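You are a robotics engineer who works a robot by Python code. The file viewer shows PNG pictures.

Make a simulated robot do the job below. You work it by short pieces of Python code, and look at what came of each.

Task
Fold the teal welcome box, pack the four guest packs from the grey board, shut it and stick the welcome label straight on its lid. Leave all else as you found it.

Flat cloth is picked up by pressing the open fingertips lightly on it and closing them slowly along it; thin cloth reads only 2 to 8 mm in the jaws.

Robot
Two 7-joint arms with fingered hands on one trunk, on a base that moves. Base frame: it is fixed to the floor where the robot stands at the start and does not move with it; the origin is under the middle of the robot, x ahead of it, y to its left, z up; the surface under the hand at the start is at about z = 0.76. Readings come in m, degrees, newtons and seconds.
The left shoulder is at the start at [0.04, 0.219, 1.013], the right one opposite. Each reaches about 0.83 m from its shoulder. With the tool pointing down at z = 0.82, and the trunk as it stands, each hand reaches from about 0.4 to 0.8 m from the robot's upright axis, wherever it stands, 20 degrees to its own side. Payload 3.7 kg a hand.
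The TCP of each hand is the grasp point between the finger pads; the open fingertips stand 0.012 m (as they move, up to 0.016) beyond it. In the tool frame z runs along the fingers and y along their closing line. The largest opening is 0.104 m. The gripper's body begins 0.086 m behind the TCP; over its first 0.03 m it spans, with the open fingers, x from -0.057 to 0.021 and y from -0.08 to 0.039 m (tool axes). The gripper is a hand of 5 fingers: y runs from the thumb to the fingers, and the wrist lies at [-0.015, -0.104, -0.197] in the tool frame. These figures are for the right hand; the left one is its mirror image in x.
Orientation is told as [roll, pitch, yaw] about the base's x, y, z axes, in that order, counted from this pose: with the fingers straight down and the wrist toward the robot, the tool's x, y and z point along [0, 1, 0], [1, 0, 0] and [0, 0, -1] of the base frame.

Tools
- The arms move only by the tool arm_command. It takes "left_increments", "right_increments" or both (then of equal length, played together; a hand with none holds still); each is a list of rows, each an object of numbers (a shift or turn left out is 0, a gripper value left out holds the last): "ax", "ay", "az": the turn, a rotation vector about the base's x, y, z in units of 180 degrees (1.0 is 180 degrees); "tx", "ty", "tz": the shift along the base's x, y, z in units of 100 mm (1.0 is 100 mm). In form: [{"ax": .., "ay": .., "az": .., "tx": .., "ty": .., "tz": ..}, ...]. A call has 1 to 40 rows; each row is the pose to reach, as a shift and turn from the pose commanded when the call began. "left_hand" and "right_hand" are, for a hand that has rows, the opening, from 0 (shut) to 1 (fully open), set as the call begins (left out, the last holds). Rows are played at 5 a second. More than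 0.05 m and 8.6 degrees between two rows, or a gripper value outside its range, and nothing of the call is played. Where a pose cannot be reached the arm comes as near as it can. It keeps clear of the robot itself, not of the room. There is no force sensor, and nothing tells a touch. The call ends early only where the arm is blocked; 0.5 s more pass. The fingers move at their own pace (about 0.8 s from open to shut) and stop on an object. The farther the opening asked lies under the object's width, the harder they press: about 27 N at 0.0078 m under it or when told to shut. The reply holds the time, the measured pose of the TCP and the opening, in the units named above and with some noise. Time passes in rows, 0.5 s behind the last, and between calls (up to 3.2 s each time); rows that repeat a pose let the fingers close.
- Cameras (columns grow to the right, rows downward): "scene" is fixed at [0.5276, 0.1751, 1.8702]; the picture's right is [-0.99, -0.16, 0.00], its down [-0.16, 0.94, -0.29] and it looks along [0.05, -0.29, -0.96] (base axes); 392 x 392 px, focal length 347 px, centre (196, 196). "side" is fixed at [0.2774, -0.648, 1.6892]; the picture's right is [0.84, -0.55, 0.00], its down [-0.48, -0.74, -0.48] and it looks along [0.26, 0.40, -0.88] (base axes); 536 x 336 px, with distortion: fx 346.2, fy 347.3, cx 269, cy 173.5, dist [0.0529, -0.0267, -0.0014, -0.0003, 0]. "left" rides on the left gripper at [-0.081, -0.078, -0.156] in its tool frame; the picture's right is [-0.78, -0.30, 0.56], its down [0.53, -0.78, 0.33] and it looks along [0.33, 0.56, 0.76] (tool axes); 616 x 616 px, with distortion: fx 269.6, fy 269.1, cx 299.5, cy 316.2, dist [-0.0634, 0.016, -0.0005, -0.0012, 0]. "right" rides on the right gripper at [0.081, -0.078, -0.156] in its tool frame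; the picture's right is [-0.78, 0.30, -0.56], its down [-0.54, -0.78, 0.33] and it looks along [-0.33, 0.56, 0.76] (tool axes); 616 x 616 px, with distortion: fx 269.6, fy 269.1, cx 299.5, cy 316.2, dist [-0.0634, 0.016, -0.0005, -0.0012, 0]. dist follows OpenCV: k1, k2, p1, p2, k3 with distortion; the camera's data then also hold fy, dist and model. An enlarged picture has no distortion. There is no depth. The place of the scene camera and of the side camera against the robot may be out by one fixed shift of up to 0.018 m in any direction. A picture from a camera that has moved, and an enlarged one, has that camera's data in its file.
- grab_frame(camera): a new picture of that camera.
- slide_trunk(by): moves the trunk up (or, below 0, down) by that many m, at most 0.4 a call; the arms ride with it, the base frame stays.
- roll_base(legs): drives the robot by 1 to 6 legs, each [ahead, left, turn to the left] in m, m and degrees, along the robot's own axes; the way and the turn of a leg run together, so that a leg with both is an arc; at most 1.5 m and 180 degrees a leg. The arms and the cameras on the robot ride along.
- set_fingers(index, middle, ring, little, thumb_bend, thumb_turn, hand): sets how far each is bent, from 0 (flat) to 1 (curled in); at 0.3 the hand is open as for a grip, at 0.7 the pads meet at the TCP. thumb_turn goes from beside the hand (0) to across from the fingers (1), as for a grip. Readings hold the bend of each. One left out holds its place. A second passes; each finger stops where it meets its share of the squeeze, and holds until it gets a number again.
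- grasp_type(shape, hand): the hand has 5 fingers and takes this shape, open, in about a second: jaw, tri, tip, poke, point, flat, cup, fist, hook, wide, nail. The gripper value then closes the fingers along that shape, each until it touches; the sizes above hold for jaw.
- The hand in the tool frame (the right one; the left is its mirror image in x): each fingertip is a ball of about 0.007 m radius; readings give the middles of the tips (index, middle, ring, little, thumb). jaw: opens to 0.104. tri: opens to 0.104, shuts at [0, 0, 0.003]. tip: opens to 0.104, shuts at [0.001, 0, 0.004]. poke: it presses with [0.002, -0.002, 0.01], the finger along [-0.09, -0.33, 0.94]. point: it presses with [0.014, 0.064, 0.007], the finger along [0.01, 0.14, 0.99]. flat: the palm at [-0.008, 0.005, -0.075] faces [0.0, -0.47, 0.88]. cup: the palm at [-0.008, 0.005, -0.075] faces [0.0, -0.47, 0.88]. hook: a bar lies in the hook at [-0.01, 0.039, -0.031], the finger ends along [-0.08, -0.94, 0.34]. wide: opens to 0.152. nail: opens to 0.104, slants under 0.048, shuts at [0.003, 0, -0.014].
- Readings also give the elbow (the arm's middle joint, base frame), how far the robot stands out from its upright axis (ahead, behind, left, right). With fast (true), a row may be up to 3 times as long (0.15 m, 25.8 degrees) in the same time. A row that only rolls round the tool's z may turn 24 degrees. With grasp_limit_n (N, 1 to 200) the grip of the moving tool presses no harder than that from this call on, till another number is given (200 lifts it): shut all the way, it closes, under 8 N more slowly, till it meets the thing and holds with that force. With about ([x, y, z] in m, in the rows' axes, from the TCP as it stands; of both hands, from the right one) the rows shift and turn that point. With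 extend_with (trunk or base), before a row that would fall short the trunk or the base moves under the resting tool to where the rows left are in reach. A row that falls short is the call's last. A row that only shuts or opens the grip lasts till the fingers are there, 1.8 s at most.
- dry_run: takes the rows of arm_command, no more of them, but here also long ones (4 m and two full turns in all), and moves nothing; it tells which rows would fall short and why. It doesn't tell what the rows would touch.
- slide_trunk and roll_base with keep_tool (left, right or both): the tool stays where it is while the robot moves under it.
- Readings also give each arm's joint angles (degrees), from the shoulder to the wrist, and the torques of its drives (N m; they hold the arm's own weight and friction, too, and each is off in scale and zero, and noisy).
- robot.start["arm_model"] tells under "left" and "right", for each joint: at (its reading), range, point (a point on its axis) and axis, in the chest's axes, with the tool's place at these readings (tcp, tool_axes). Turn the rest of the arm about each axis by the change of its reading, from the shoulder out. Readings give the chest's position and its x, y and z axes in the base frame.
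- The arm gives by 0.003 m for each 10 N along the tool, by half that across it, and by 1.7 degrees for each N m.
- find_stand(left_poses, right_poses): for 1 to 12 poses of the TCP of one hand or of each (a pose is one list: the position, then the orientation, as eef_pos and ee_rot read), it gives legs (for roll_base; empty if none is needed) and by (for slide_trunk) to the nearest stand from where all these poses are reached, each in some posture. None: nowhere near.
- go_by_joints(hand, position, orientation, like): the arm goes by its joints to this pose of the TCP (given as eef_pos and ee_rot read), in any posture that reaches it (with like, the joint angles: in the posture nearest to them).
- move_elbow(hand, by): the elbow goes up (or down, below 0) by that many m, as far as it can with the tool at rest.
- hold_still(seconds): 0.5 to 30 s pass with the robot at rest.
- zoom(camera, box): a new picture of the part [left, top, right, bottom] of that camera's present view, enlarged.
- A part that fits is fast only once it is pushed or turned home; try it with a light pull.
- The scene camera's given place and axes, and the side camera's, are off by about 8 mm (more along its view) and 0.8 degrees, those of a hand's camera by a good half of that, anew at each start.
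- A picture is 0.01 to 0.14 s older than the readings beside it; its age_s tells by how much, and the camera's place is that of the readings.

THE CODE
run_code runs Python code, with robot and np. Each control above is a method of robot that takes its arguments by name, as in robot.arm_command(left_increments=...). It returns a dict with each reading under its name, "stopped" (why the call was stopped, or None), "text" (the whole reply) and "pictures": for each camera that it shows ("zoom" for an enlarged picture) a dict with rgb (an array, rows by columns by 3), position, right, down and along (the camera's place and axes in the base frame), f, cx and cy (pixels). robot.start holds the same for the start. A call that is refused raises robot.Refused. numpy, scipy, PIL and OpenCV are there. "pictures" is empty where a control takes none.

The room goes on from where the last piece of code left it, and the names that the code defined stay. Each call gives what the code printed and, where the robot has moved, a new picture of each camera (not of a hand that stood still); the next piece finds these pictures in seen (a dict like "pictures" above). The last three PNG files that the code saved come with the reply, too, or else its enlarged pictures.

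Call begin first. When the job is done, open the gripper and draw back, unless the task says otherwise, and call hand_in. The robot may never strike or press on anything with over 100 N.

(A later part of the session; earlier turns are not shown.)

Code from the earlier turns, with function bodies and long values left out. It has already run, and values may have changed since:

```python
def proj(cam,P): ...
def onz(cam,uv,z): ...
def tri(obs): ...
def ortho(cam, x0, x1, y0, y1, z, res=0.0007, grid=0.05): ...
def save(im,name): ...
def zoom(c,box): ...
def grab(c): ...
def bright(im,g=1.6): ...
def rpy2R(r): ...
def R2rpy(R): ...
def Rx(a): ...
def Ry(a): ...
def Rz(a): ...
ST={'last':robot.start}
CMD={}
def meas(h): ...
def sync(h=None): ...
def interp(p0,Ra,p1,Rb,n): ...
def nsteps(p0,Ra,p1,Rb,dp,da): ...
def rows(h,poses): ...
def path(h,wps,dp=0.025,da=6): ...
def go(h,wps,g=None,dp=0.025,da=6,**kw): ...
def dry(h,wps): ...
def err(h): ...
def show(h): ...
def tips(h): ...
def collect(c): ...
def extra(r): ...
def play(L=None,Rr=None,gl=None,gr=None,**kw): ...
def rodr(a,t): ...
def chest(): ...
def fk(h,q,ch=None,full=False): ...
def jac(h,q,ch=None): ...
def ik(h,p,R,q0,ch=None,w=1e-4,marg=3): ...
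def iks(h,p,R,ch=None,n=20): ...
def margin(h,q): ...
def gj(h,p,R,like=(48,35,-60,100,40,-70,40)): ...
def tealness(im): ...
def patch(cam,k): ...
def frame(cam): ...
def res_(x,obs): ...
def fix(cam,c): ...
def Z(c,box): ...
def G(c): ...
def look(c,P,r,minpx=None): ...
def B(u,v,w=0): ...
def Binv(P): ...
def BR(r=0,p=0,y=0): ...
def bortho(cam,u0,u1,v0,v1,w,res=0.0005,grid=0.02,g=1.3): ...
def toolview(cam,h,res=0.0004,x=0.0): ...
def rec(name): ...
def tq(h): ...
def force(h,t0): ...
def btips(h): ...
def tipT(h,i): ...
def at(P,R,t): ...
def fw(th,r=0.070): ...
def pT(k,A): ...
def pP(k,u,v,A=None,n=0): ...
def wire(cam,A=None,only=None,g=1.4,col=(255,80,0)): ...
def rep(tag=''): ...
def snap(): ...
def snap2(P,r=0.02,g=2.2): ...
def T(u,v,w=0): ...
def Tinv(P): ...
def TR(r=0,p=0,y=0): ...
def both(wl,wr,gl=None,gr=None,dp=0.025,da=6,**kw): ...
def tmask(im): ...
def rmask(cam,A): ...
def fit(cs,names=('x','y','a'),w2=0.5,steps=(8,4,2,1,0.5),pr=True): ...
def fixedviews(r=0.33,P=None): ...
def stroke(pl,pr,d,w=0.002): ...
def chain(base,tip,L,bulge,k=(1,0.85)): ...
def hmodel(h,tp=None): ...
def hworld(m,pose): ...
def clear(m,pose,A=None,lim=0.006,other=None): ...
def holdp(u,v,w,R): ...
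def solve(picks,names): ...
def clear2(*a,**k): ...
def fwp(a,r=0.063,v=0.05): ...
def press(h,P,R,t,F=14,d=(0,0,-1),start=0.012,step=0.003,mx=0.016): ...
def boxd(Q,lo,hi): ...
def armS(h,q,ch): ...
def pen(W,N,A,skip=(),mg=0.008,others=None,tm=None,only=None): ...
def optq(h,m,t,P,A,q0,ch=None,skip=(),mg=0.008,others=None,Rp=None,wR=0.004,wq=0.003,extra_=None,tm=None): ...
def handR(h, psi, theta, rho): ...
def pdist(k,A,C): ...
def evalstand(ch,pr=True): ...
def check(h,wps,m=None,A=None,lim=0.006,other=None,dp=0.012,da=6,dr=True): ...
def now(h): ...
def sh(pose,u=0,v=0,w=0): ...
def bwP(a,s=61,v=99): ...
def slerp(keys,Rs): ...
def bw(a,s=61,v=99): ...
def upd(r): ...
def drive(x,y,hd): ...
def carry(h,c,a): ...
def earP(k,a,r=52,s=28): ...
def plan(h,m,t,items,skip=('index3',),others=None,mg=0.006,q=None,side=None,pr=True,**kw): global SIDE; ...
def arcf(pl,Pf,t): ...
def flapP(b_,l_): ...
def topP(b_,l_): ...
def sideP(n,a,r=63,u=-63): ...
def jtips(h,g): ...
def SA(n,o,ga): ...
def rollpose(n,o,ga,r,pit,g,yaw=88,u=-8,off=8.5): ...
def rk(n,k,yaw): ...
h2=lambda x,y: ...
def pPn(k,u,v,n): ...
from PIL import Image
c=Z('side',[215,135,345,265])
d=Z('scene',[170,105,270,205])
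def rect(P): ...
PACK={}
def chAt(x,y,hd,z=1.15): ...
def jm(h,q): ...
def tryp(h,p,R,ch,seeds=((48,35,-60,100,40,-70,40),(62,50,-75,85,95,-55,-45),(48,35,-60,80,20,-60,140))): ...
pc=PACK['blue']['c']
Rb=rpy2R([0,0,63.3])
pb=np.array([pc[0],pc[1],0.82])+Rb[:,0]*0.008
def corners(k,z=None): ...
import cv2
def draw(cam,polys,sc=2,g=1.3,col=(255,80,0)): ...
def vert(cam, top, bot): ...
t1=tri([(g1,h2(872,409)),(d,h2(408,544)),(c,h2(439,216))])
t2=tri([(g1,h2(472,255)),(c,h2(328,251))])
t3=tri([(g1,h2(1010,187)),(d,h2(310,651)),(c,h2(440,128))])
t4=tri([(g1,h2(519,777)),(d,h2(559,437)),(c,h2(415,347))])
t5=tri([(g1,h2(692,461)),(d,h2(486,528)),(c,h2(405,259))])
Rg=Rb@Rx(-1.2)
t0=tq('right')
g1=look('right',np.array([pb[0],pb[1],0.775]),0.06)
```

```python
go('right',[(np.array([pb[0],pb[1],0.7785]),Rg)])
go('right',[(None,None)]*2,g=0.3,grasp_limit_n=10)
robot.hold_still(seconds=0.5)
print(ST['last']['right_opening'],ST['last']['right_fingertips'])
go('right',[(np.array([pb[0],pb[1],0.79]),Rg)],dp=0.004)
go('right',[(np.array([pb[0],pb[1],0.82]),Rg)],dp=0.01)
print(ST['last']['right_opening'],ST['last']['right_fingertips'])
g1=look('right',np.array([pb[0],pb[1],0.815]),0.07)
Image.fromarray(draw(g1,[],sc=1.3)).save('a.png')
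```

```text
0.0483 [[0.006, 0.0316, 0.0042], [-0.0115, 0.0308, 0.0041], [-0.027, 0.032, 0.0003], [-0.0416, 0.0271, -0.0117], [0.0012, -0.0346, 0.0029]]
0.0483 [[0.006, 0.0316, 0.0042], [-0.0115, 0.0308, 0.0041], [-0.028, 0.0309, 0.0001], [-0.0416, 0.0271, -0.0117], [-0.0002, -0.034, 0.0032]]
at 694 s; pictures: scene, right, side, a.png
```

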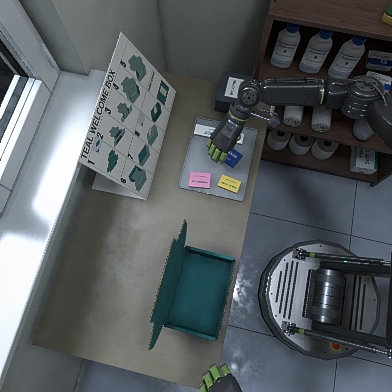

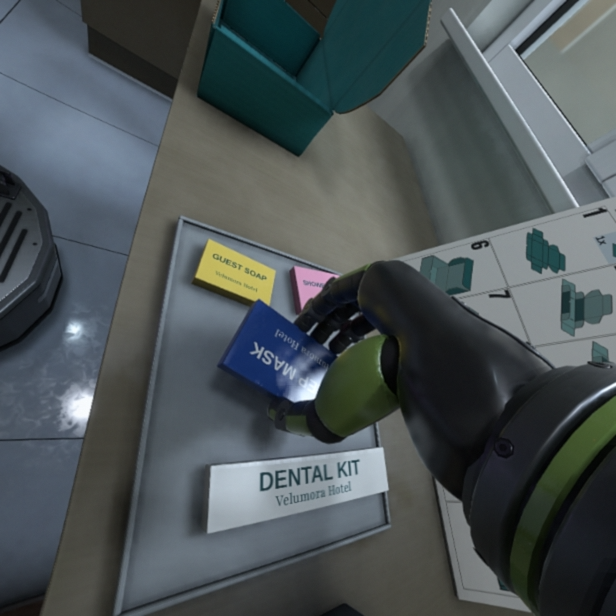

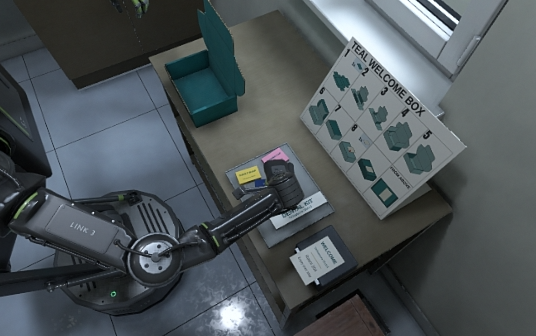

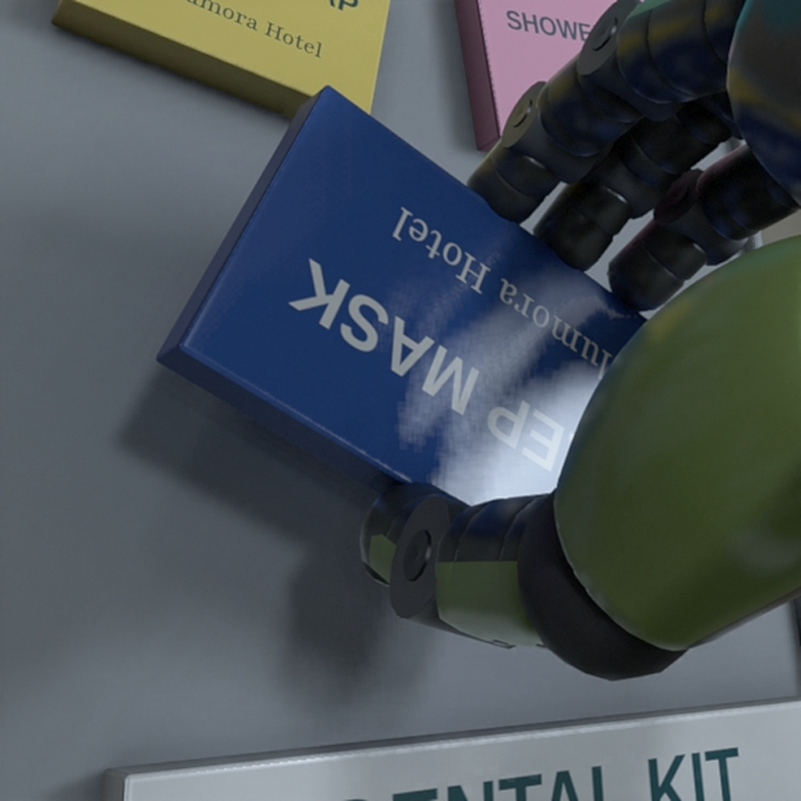

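```python
R85=BR(0,0,90)@Rx(-1.2)
wp=[(np.array([pb[0],pb[1],0.875]),Rg),(np.array([0.485,-0.12,0.875]),BR(0,0,80)@Rx(-1.2))]
check('right',wp)
go('right',wp,dp=0.02,da=4)
drive(-0.02,0.17,-3.2); sync('left'); sync('right')
print(ST['last']['right_opening'],ST['last']['right_eef_pos'],ST['last']['right_joint angles'])
wp=[(B(-0.01,0.03,0.115),R85),(B(-0.002,0.044,0.09),R85),(B(-0.002,0.044,0.0145),R85)]
mm_=hmodel('right',jtips('right',0.6))
check('right',wp,mm_,other=now('left'),lim=0.012)
```

```text
right clear {} margin 46 ikerr 0.0 q [ 68.  44. -72.  86. 100. -62. -46.]
   every row is in reach
[] [-0.0204, 0.1714, -3.5] [-0.0179, 0.1721, 1.1572]
0.048 [0.4828, 0.0019, 0.8747] [68.8, 43.8, -73.8, 86.4, 100.8, -61.2, -45.0]
right clear {'sL': ('middle1', 2.2, '23/25'), 'iL': ('middle1', 0.9, '23/25'), 'eBL': ('middle1', 5.1, '25/25'), 'oL': ('middle1', 9.0, '25/25'), 'base': ('thumb3', 1.8, '25/25'), 'eFL': ('middle1', 11.8, '25/25'), 'table': ('thumb3', 3.8, '25/25')} margin 32 ikerr 0.0 q [ 65.   9. -78.  51.  98. -57. -59.]
   every row is in reach
at 700 s; pictures: scene, right, left, side
```

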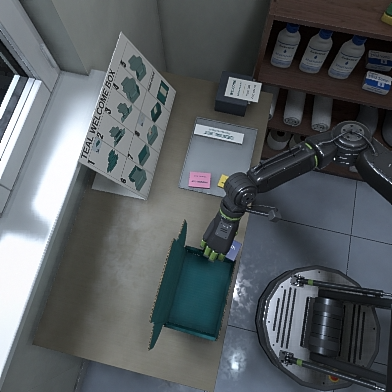

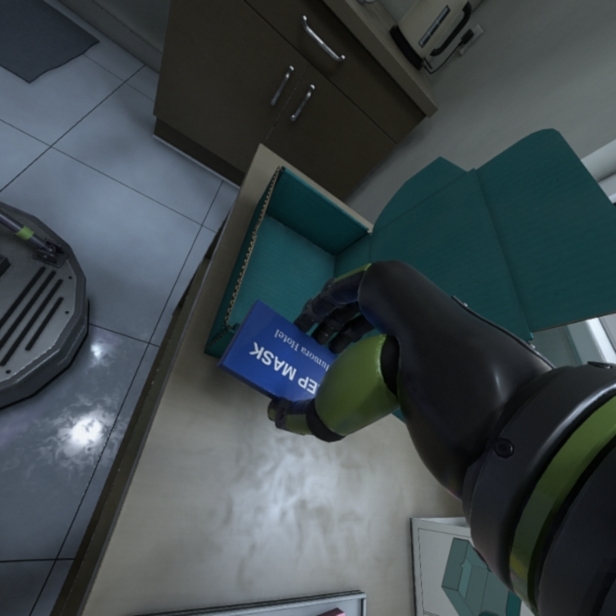

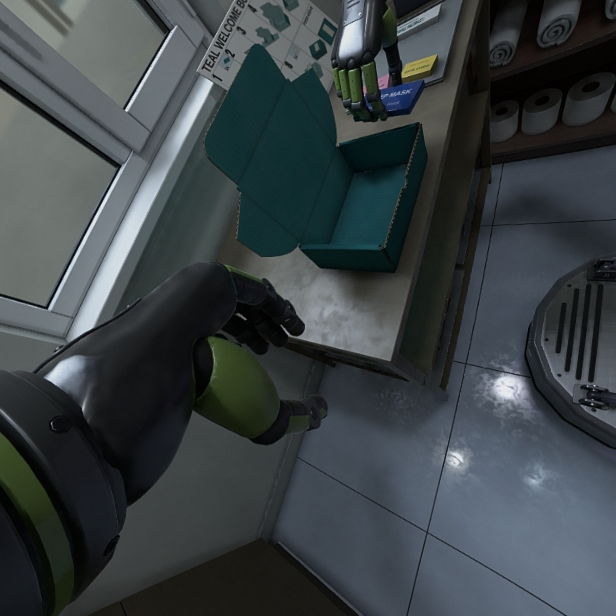

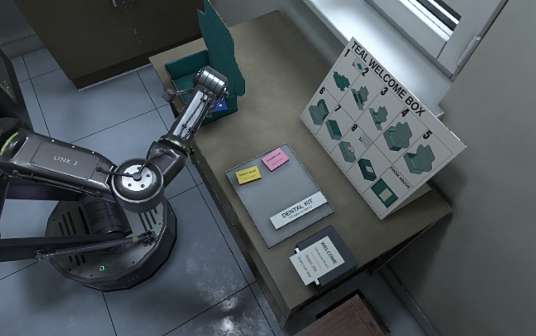

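```python
go('right',[(B(-0.008,0.02,0.115),R85),(B(-0.004,0.039,0.09),R85)],dp=0.02,da=4)
go('right',[(B(-0.004,0.039,0.03),R85)],dp=0.015)
t0=tq('right')
go('right',[(B(-0.004,0.039,0.0145),R85)],dp=0.005)
print(Binv(np.array(ST['last']['right_eef_pos'])),force('right',t0),ST['last']['right_opening'])
g1=G('right'); g2=look('left',B(0,0.03,0.03),0.12)
Image.fromarray(draw(g2,[],sc=1.3)).save('a.png')
```

```text
[-0.005   0.0388  0.0157] [-1.9315 -2.8189  6.0384] 0.0481
at 705 s; pictures: scene, right, side, a.png
```

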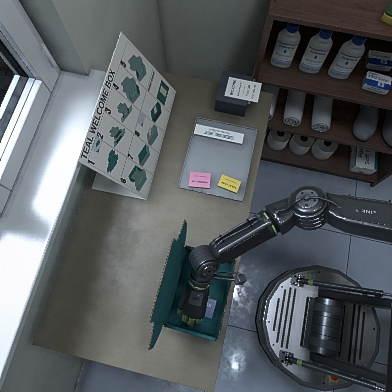

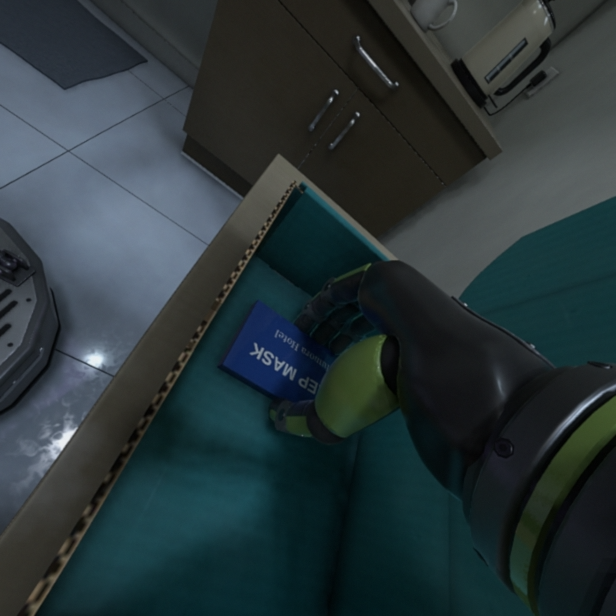

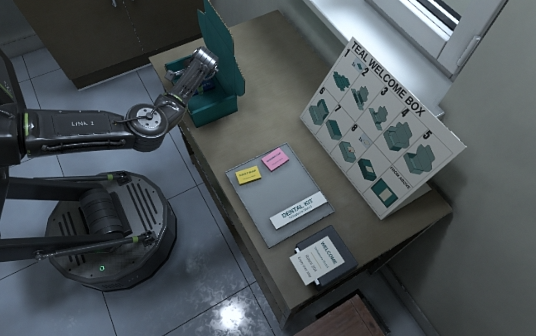

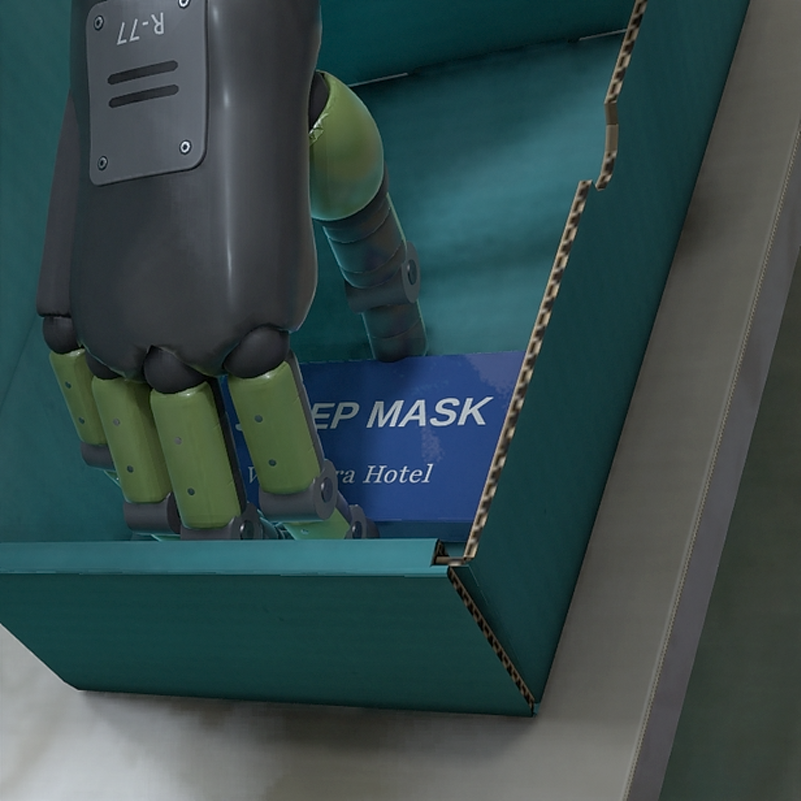

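```python
go('right',[(B(-0.004,0.039,0.016),R85)]*2,g=0.58)
go('right',[(B(-0.004,0.039,0.035),R85)],dp=0.008)
go('right',[(B(-0.008,0.036,0.11),R85)],dp=0.02)
wp=[(B(-0.04,-0.06,0.125),BR(0,0,60)),(np.array([0.47,-0.10,0.88]),rpy2R([0,0,10]))]
check('right',wp)
go('right',wp)
drive(-0.03,0.13,-3.2); sync('left'); sync('right')
PACK['yellow']['c'][:2]=[0.4885,-0.2225]; 
py=PACK['yellow']['c']; Ry_=rpy2R([0,0,-13.3])@Rx(-1.2)
pyy=np.array([py[0],py[1],0.80])+Ry_[:,0]*0.005
wp=[(pyy+[0,0,0.05],Ry_),(pyy,Ry_)]
check('right',wp)
go('right',wp,g=0.76)
print(ST['last']['right_eef_pos'],ST['last']['right_opening'],ST['last']['right_fingertips'])
g1=look('right',np.array([py[0],py[1],0.775]),0.07)
tp=np.array(ST['last']['right_fingertips']); P0,R0=meas('right')
drop=[P0+R0@t_-[0,0,P0[2]-0.778] for t_ in tp]
Image.fromarray(draw(g1,[corners('yellow',0.779),corners('pink',0.775),drop],sc=1.5)).save('a.png')
b=Z('scene',[140,210,290,360]); save(wire(b),'b')
```

```text
right clear {} margin 33 ikerr 0.0 q [ 66.  61. -75. 111.  53. -58.  42.]
   every row is in reach
[] [-0.0302, 0.1268, -3.5] [-0.0315, 0.1171, 1.1569]
right clear {} margin 34 ikerr 0.0 q [ 60.  57. -80.  98.  37. -57.  65.]
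   every row is in reach
[0.4916, -0.2107, 0.8001] 0.0786 [[0.0069, 0.0462, 0.004], [-0.0129, 0.0468, 0.0043], [-0.028, 0.0464, 0.0004], [-0.0418, 0.0455, -0.0136], [0.0002, -0.0475, 0.003]]
at 714 s; pictures: scene, right, left, side, a.png, b.png
```

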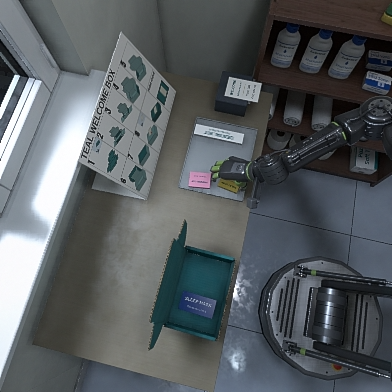

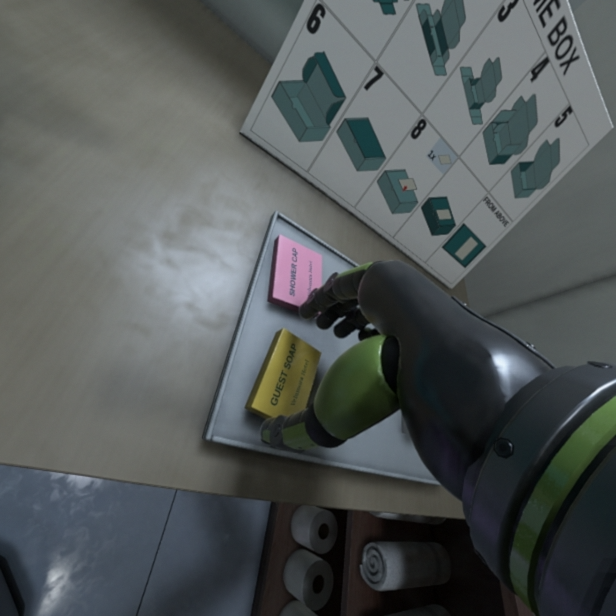

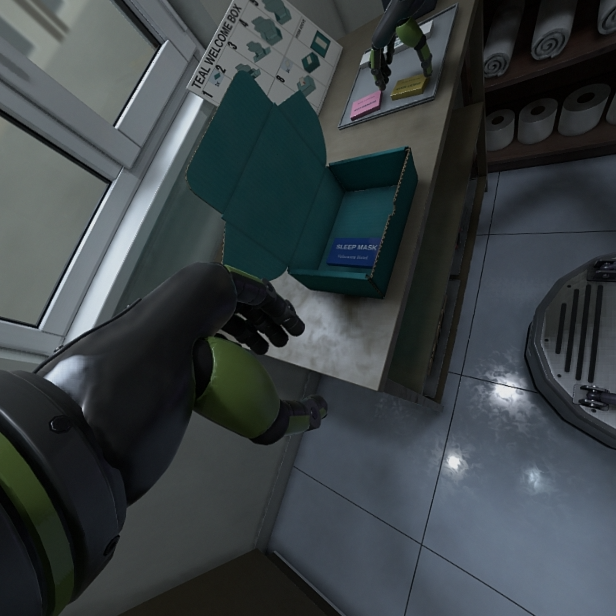

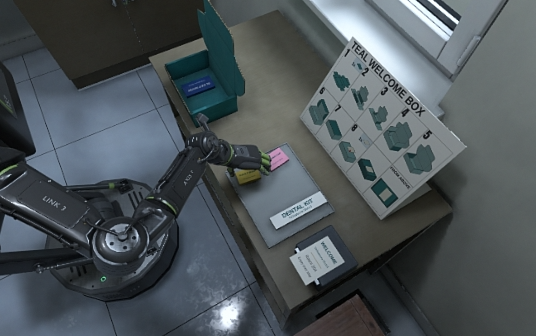

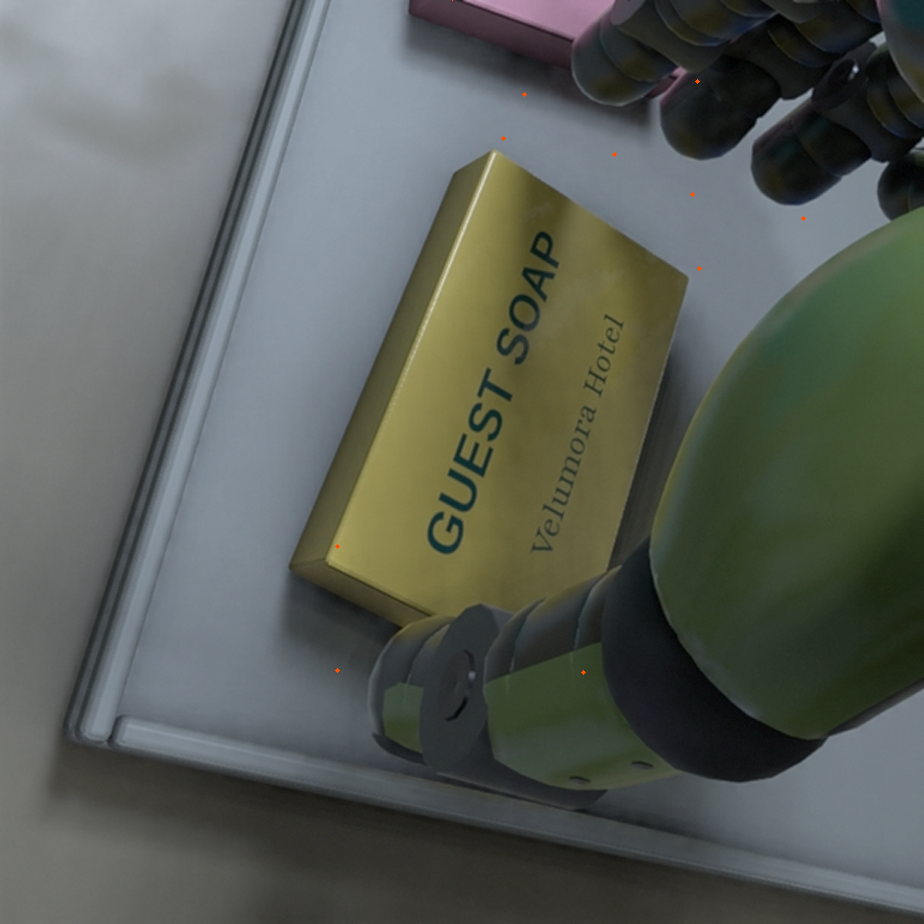

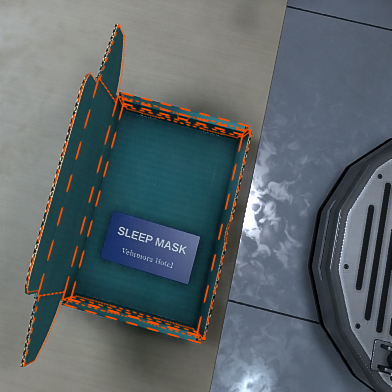

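```python
def drv(x,y,hd=-3.2):
    drive(x,y,hd); upd(robot.hold_still(seconds=1.0)); sync('left'); sync('right')
upd(robot.hold_still(seconds=0.5)); sync('left'); sync('right')
print(CMD['right'][0], ST['last']['chest position'])
c1,c2,c3=[onz(g1,(np.array(q)+0.5)/1.5-0.5,0.779) for q in ((494,151),(688,277),(328,562))]
print(c1,c2,c3,(c2+c3)/2,np.linalg.norm(c1-c2),np.linalg.norm(c1-c3),np.degrees(np.arctan2(*(c1-c3)[[1,0]])))
py=(c2+c3)/2
pyy=np.array([py[0],py[1],0.80])+Ry_[:,0]*0.005
go('right',[(pyy,Ry_)],g=0.78)
go('right',[(np.array([pyy[0],pyy[1],0.785]),Ry_)],dp=0.006)
print(err('right'),ST['last']['right_eef_pos'],pyy)
g1=look('right',np.array([py[0],py[1],0.775]),0.07)
Image.fromarray(draw(g1,[],sc=1.3)).save('a.png')
```

```text
[ 0.4915 -0.2107  0.7999] [-0.0278, 0.1279, 1.1583]
[ 0.5236 -0.2084  0.779 ] [ 0.5147 -0.2486  0.779 ] [ 0.4577 -0.1935  0.779 ] [ 0.4862 -0.2211  0.779 ] 0.0411466814685156 0.0675894678679333 -12.693954820487535
(array([-0.6449,  0.4861,  1.    ]), array([-0.0514, -0.224 , -0.1055])) [0.4867, -0.2157, 0.786] [ 0.4873 -0.2162  0.8   ]
at 717 s; pictures: scene, right, side, a.png
```

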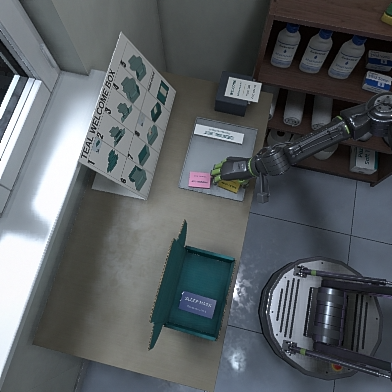

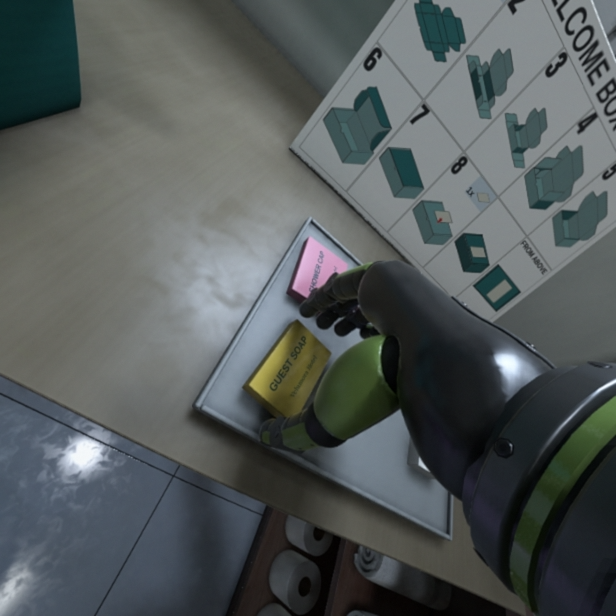

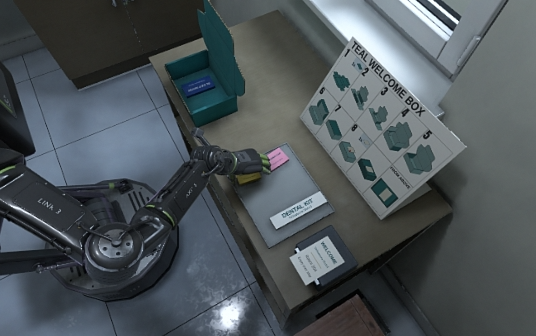

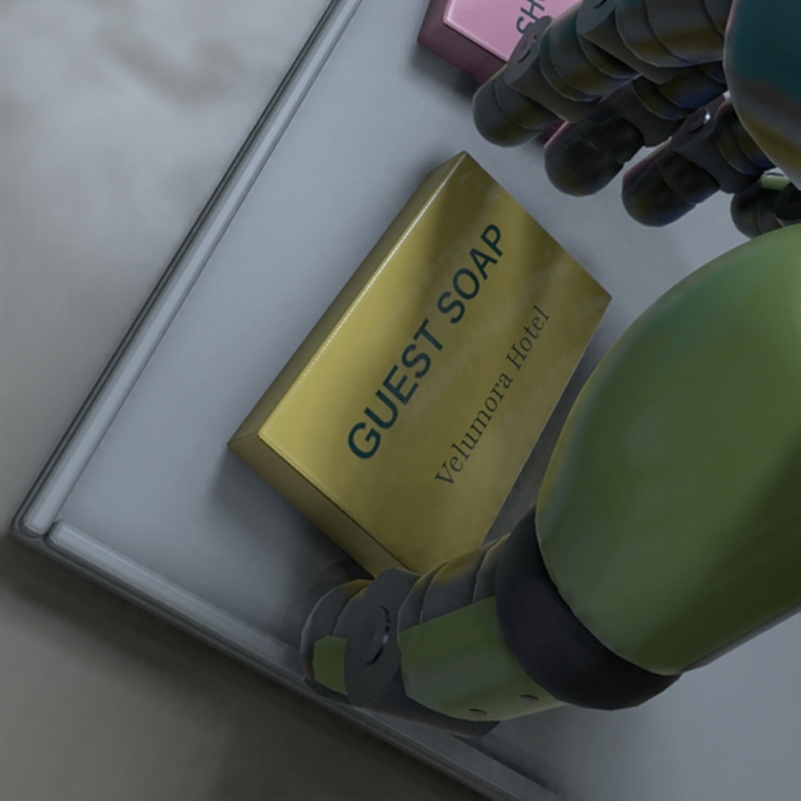

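```python
print(ST['last']['right_ee_rot'],R2rpy(Ry_),ST['last']['right_joint angles'],ST['last']['robot x, y, heading'])
cc=[onz(g1,(np.array(q)+0.5)/1.3-0.5,0.779) for q in ((463,152),(610,297),(260,435))]
print(cc,np.degrees(np.arctan2(*(cc[0]-cc[2])[[1,0]])))
P0,R0=meas('right'); tp=np.array(ST['last']['right_fingertips'])
W=[P0+R0@t_ for t_ in tp]; print(np.array(W))
Image.fromarray(draw(g1,[W,[c1,c2,c3]],sc=1.3)).save('a.png')
d=Z('scene',[190,150,260,220]); Image.fromarray(draw(d,[W,[c1,c2,c3]],sc=2)).save('b.png')
```

```text
[0.2, -0.9, -0.1] [ 0.2512 -0.6759  0.0048] [59.4, 60.0, -81.5, 95.0, 44.3, -43.8, 48.7] [-0.0301, 0.1273, -3.5]
[array([ 0.5221, -0.2069,  0.779 ]), array([ 0.5132, -0.2466,  0.779 ]), array([ 0.4575, -0.1926,  0.779 ])] -12.517223151657655
[[ 0.5343 -0.2208  0.7832]
 [ 0.5293 -0.2391  0.7829]
 [ 0.5265 -0.2536  0.7863]
 [ 0.5232 -0.2675  0.8021]
 [ 0.4399 -0.2042  0.7823]]
at 717 s; pictures: a.png, b.png
```

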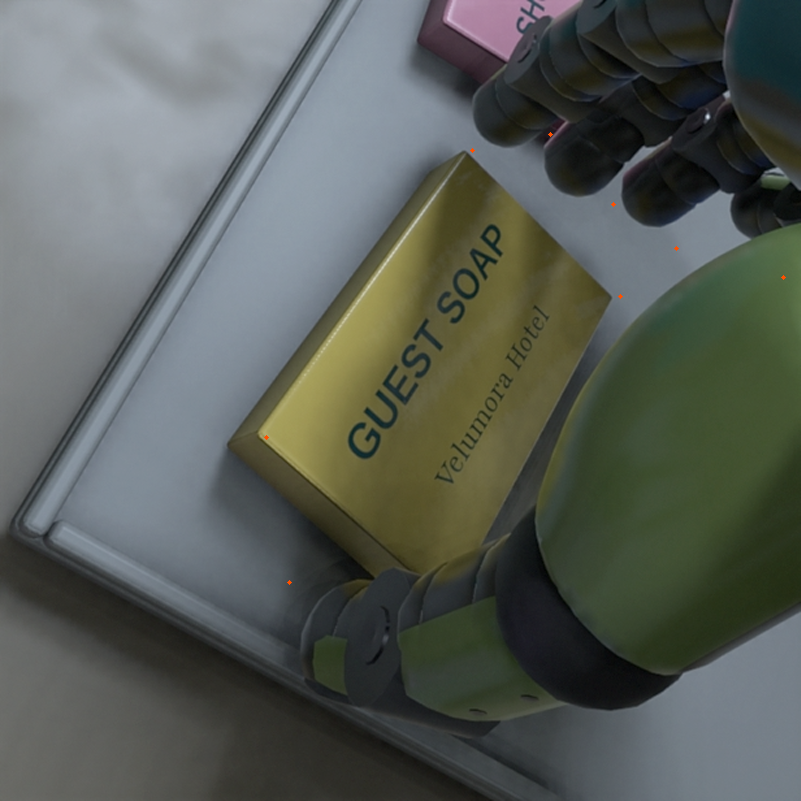

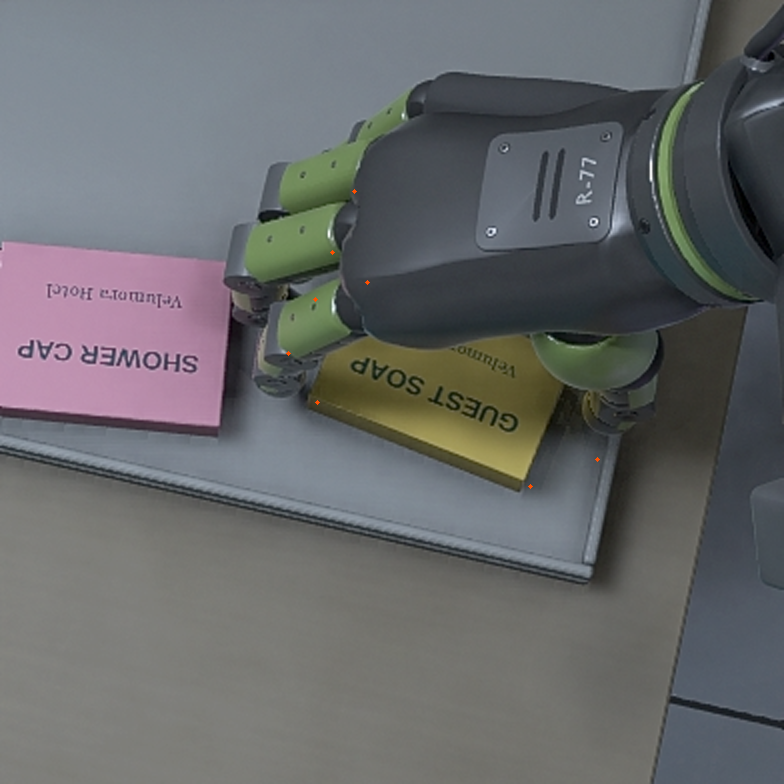

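```python
R0=np.array([[0,1,0],[1,0,0],[0,0,-1.]])
import types, dis
used=set()
def gl(co):
    for i in dis.get_instructions(co):
        if i.opname=='LOAD_GLOBAL': used.add(i.argval)
    for k_ in co.co_consts:
        if isinstance(k_,types.CodeType): gl(k_)
for n_,f_ in list(globals().items()):
    if isinstance(f_,types.FunctionType) and f_.__globals__ is globals(): gl(f_.__code__)
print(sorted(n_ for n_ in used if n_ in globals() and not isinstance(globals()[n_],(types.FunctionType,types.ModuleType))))
print(R2rpy(Ry_))
upd(robot.hold_still(seconds=0.5)); sync('left'); sync('right')
print(R2rpy(CMD['right'][1]),R2rpy(CMD['left'][1]),ST['last']['left_ee_rot'])
py=(cc[1]+cc[2])/2; Ry_=rpy2R([0,0,-12.7])@Rx(-1.2)
pyy=np.array([py[0],py[1],0.80])+Ry_[:,0]*0.005+Ry_[:,1]*0.001
go('right',[(CMD['right'][0]+[0,0,0.012],None),(pyy,Ry_)],dp=0.008)
go('right',[(np.array([pyy[0],pyy[1],0.785]),Ry_)],dp=0.006)
print(err('right'),ST['last']['right_eef_pos'],ST['last']['right_ee_rot'])
g1=look('right',np.array([py[0],py[1],0.775]),0.07)
Image.fromarray(draw(g1,[],sc=1.3)).save('a.png')
```

```text
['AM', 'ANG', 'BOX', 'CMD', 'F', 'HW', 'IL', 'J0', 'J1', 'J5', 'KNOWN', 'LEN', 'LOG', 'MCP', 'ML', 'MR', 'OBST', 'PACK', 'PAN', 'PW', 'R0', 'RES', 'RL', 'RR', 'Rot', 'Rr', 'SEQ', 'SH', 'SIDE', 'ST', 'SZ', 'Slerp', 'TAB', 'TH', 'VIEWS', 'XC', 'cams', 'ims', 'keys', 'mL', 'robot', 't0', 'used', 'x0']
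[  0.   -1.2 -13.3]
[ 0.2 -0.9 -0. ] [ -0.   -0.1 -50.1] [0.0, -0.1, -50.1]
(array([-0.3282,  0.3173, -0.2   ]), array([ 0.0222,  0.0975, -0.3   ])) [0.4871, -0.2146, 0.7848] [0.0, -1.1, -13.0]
at 719 s; pictures: scene, right, side, a.png
```

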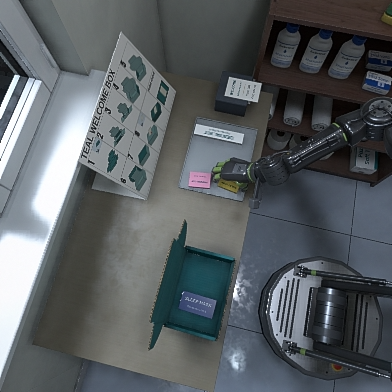

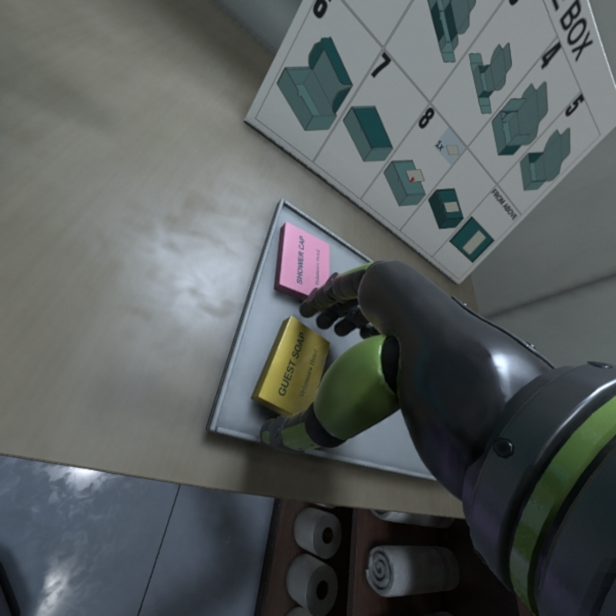

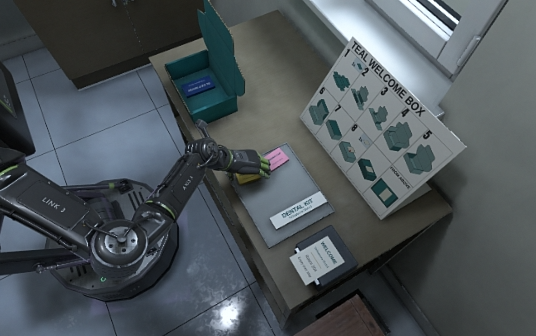

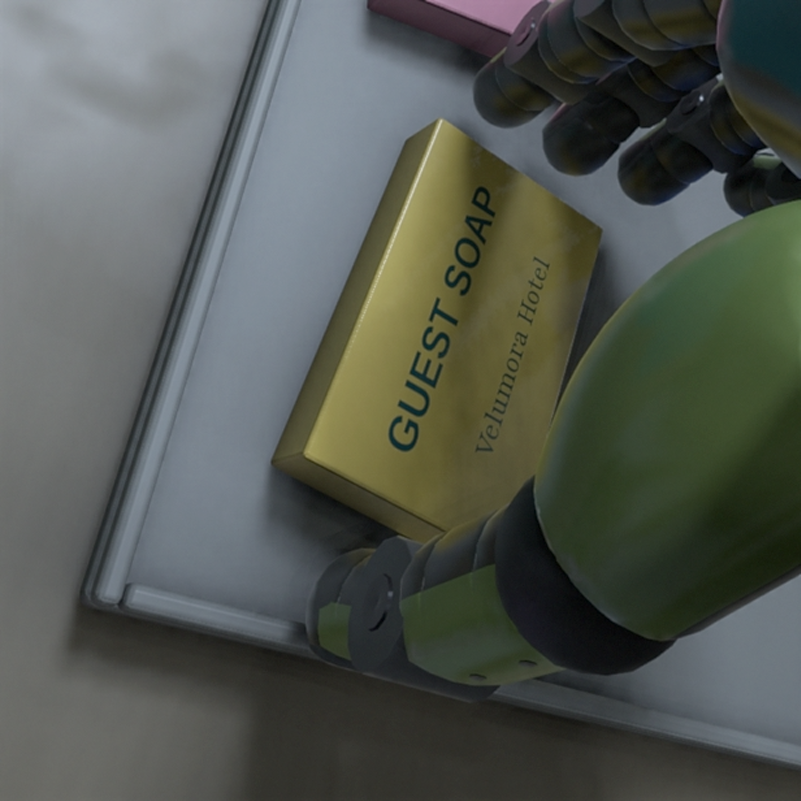

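```python
print('rim inner',onz(g1,np.array([300,622])/1.3,0.771),onz(g1,np.array([130,585])/1.3,0.771))
pyy=pyy+Ry_[:,1]*0.001
go('right',[(np.array([pyy[0],pyy[1],0.785]),Ry_)]*2,g=0.725)
t0=tq('right')
go('right',[(np.array([pyy[0],pyy[1],0.7785]),Ry_)],dp=0.003)
print(ST['last']['right_eef_pos'],force('right',t0),ST['last']['right_opening'])
go('right',[(None,None)]*4,g=0.45,grasp_limit_n=10)
print(ST['last']['right_opening'],ST['last']['right_fingertips'])
go('right',[(np.array([pyy[0],pyy[1],0.79]),Ry_)],dp=0.004)
go('right',[(np.array([pyy[0],pyy[1],0.82]),Ry_)],dp=0.01)
print(ST['last']['right_opening'],ST['last']['right_fingertips'])
g1=look('right',np.array([pyy[0],pyy[1],0.815]),0.07)
Image.fromarray(draw(g1,[],sc=1.3)).save('a.png')
```

```text
rim inner [ 0.4364 -0.2013  0.771 ] [ 0.4374 -0.1742  0.771 ]
[0.49, -0.2151, 0.7794] [ 0.6003 -0.4104  0.5582] 0.0756
0.0639 [[0.0062, 0.0396, 0.004], [-0.0106, 0.0388, 0.0039], [-0.0278, 0.0396, -0.0001], [-0.0423, 0.0361, -0.012], [-0.0002, -0.0393, 0.0029]]
0.0639 [[0.0062, 0.0396, 0.004], [-0.0106, 0.0388, 0.0039], [-0.0278, 0.0396, -0.0001], [-0.0423, 0.0361, -0.012], [-0.001, -0.0392, 0.0029]]
at 724 s; pictures: scene, right, side, a.png
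```

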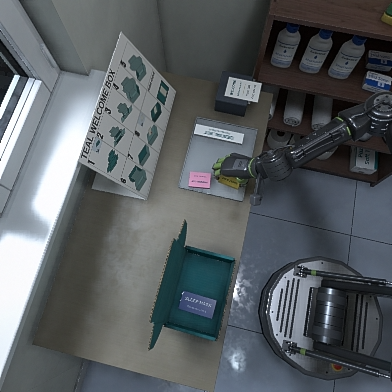

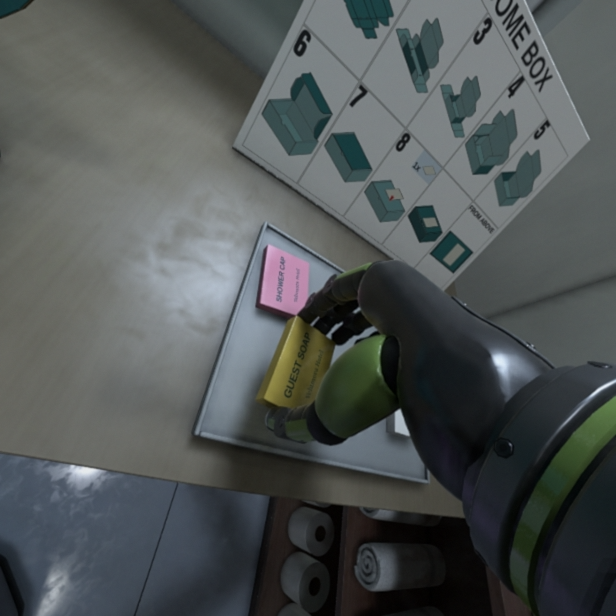

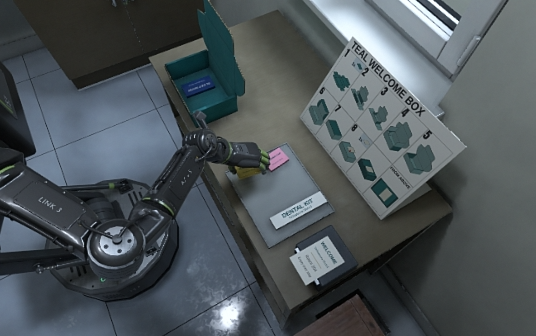

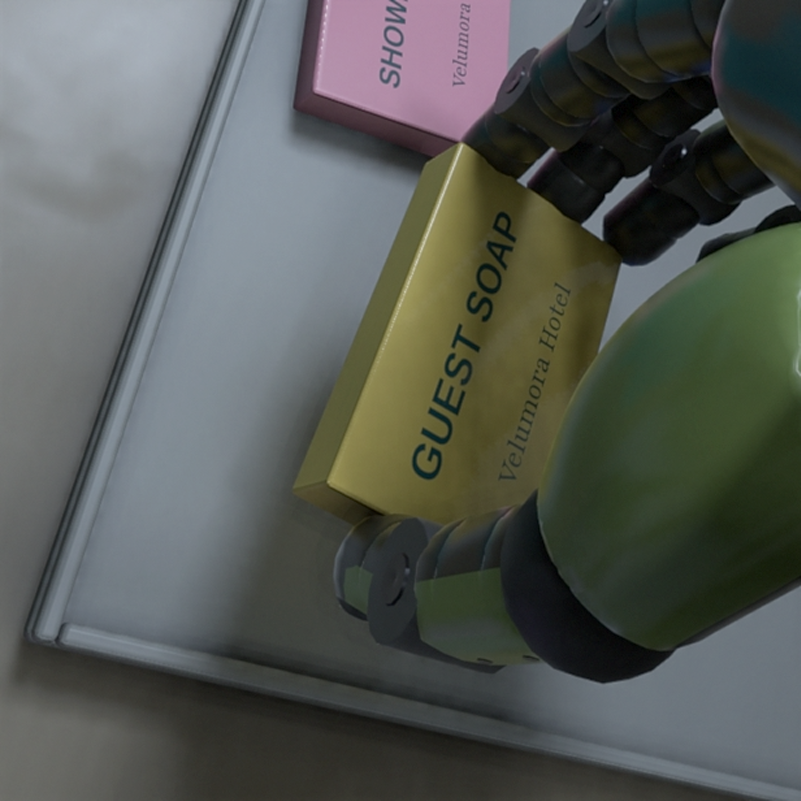

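```python
print([np.round(Binv(onz(b,q,0.774))*1000) for q in ((113,213),(199,236),(188,284),(102,260))])
R00=BR(0,0,0)@Rx(-1.2)
wp=[(np.array([pyy[0],pyy[1],0.875]),Ry_),(B(-0.03,-0.16,0.115),R00),(B(-0.01,-0.03,0.115),R00),(B(-0.002,-0.009,0.095),R00),(B(-0.002,-0.009,0.0155),R00)]
mm_=hmodel('right',jtips('right',0.72))
check('right',wp,mm_,other=now('left'),lim=0.015)
```

```text
[array([52., 12., 14.]), array([-51.,  11.,  14.]), array([-51.,  65.,  14.]), array([51., 65., 14.])]
right clear {'front': ('thumb2', 9.2, '43/43'), 'lid': ('middle1', 13.9, '41/43'), 'back': ('middle1', 12.8, '43/43'), 'base': ('thumb3', 2.9, '43/43'), 'table': ('thumb3', 4.9, '43/43')} margin 31 ikerr 0.0 q [ 63.   9. -87.  78.  27. -73.  79.]
   every row is in reach
at 724 s; pictures: scene, side
```

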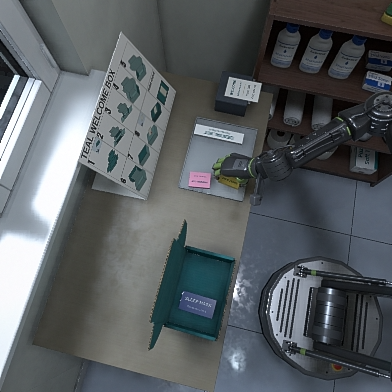

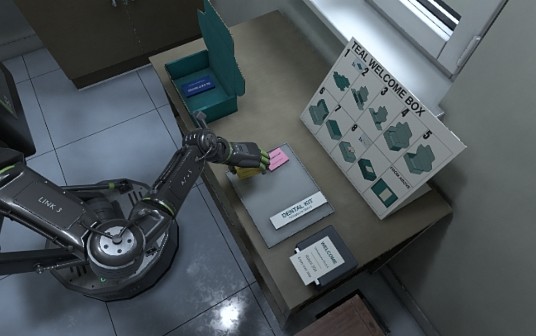

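```python
go('right',[(np.array([pyy[0],pyy[1],0.875]),Ry_),(B(-0.03,-0.16,0.115),R00),(B(-0.01,-0.03,0.115),R00),(B(0,-0.009,0.095),R00)],dp=0.02,da=4)
go('right',[(B(0,-0.009,0.035),R00)],dp=0.015)
t0=tq('right')
go('right',[(B(0,-0.009,0.017),R00)],dp=0.006)
print(Binv(np.array(ST['last']['right_eef_pos'])),force('right',t0),ST['last']['right_opening'])
go('right',[(B(0,0.007,0.0165),R00)],dp=0.004)
go('right',[(B(0,0.006,0.0155),R00)],dp=0.004)
print(Binv(np.array(ST['last']['right_eef_pos'])),force('right',t0),ST['last']['right_opening'])
go('right',[(None,None)]*2,g=0.72)
go('right',[(B(0,0.006,0.035),R00)],dp=0.008)
go('right',[(B(-0.002,0.004,0.10),R00),(B(-0.03,-0.05,0.115),R00),(B(-0.04,-0.17,0.115),R00)],dp=0.025)
b=Z('scene',[140,210,290,360]); Image.fromarray(draw(b,[],sc=2)).save('b.png')
```

```text
[ 0.0023 -0.0105  0.017 ] [ 1.2369 -0.7777 -1.0214] 0.0625
[0.0016 0.0054 0.0161] [ 1.6603 -0.1035 -0.4692] 0.0624
at 739 s; pictures: scene, right, side, b.png
```

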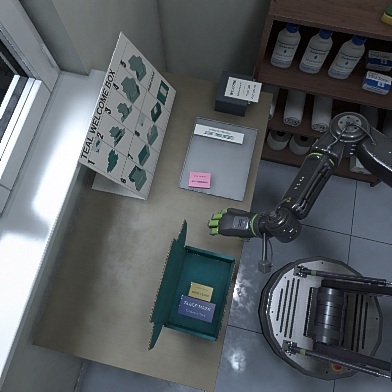

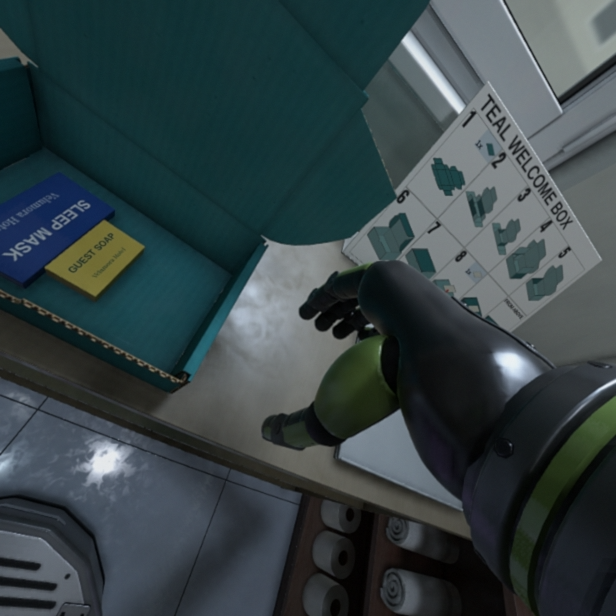

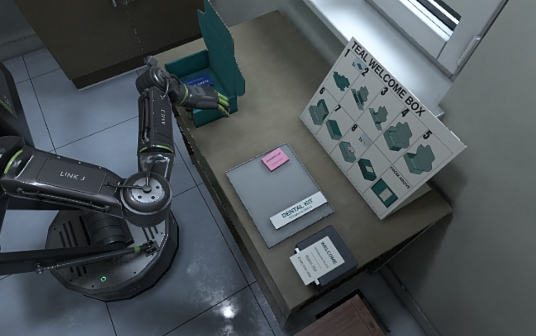

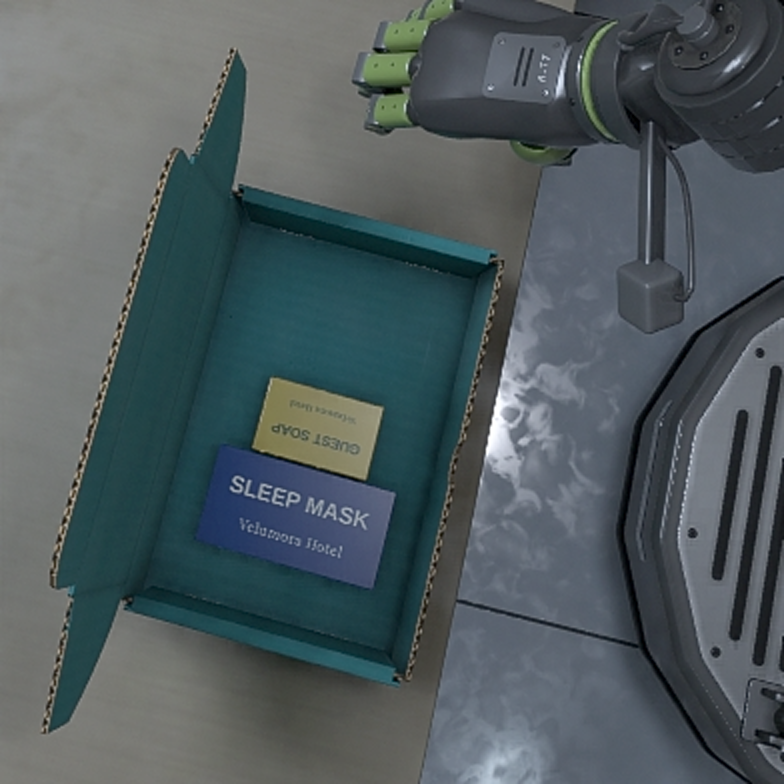

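```python
print('yellow',[np.round(Binv(onz(b,h2(*q),0.775))*1000) for q in ((272,377),(383,406),(366,480),(253,449))])
pp=np.array([0.586,-0.2195,0.775]); Rp_=rpy2R([0,0,4.8])@Rx(-1.2)
ppp=np.array([pp[0],pp[1],0.80])+Rp_[:,0]*0.009
wp=[(ppp+[-0.02,0.02,0.06],Rp_),(ppp,Rp_)]
check('right',wp,lim=0.015)
go('right',wp,g=0.78)
g1=look('right',pp,0.07)
print(err('right'),ST['last']['right_opening'])
Image.fromarray(draw(g1,[corners('pink',0.775)],sc=1.5)).save('a.png')
```

```text
yellow [array([ 34., -22.,  15.]), array([-33., -22.,  15.]), array([-34.,  20.,  15.]), array([34., 20., 15.])]
right clear {} margin 34 ikerr 0.0 q [ 66.  45. -79.  68.  63. -41.  23.]
   every row is in reach
(array([ 0.3531, -0.2684, -0.8   ]), array([-0.1078,  0.0916, -0.302 ])) 0.0813
at 742 s; pictures: scene, right, side, a.png
```

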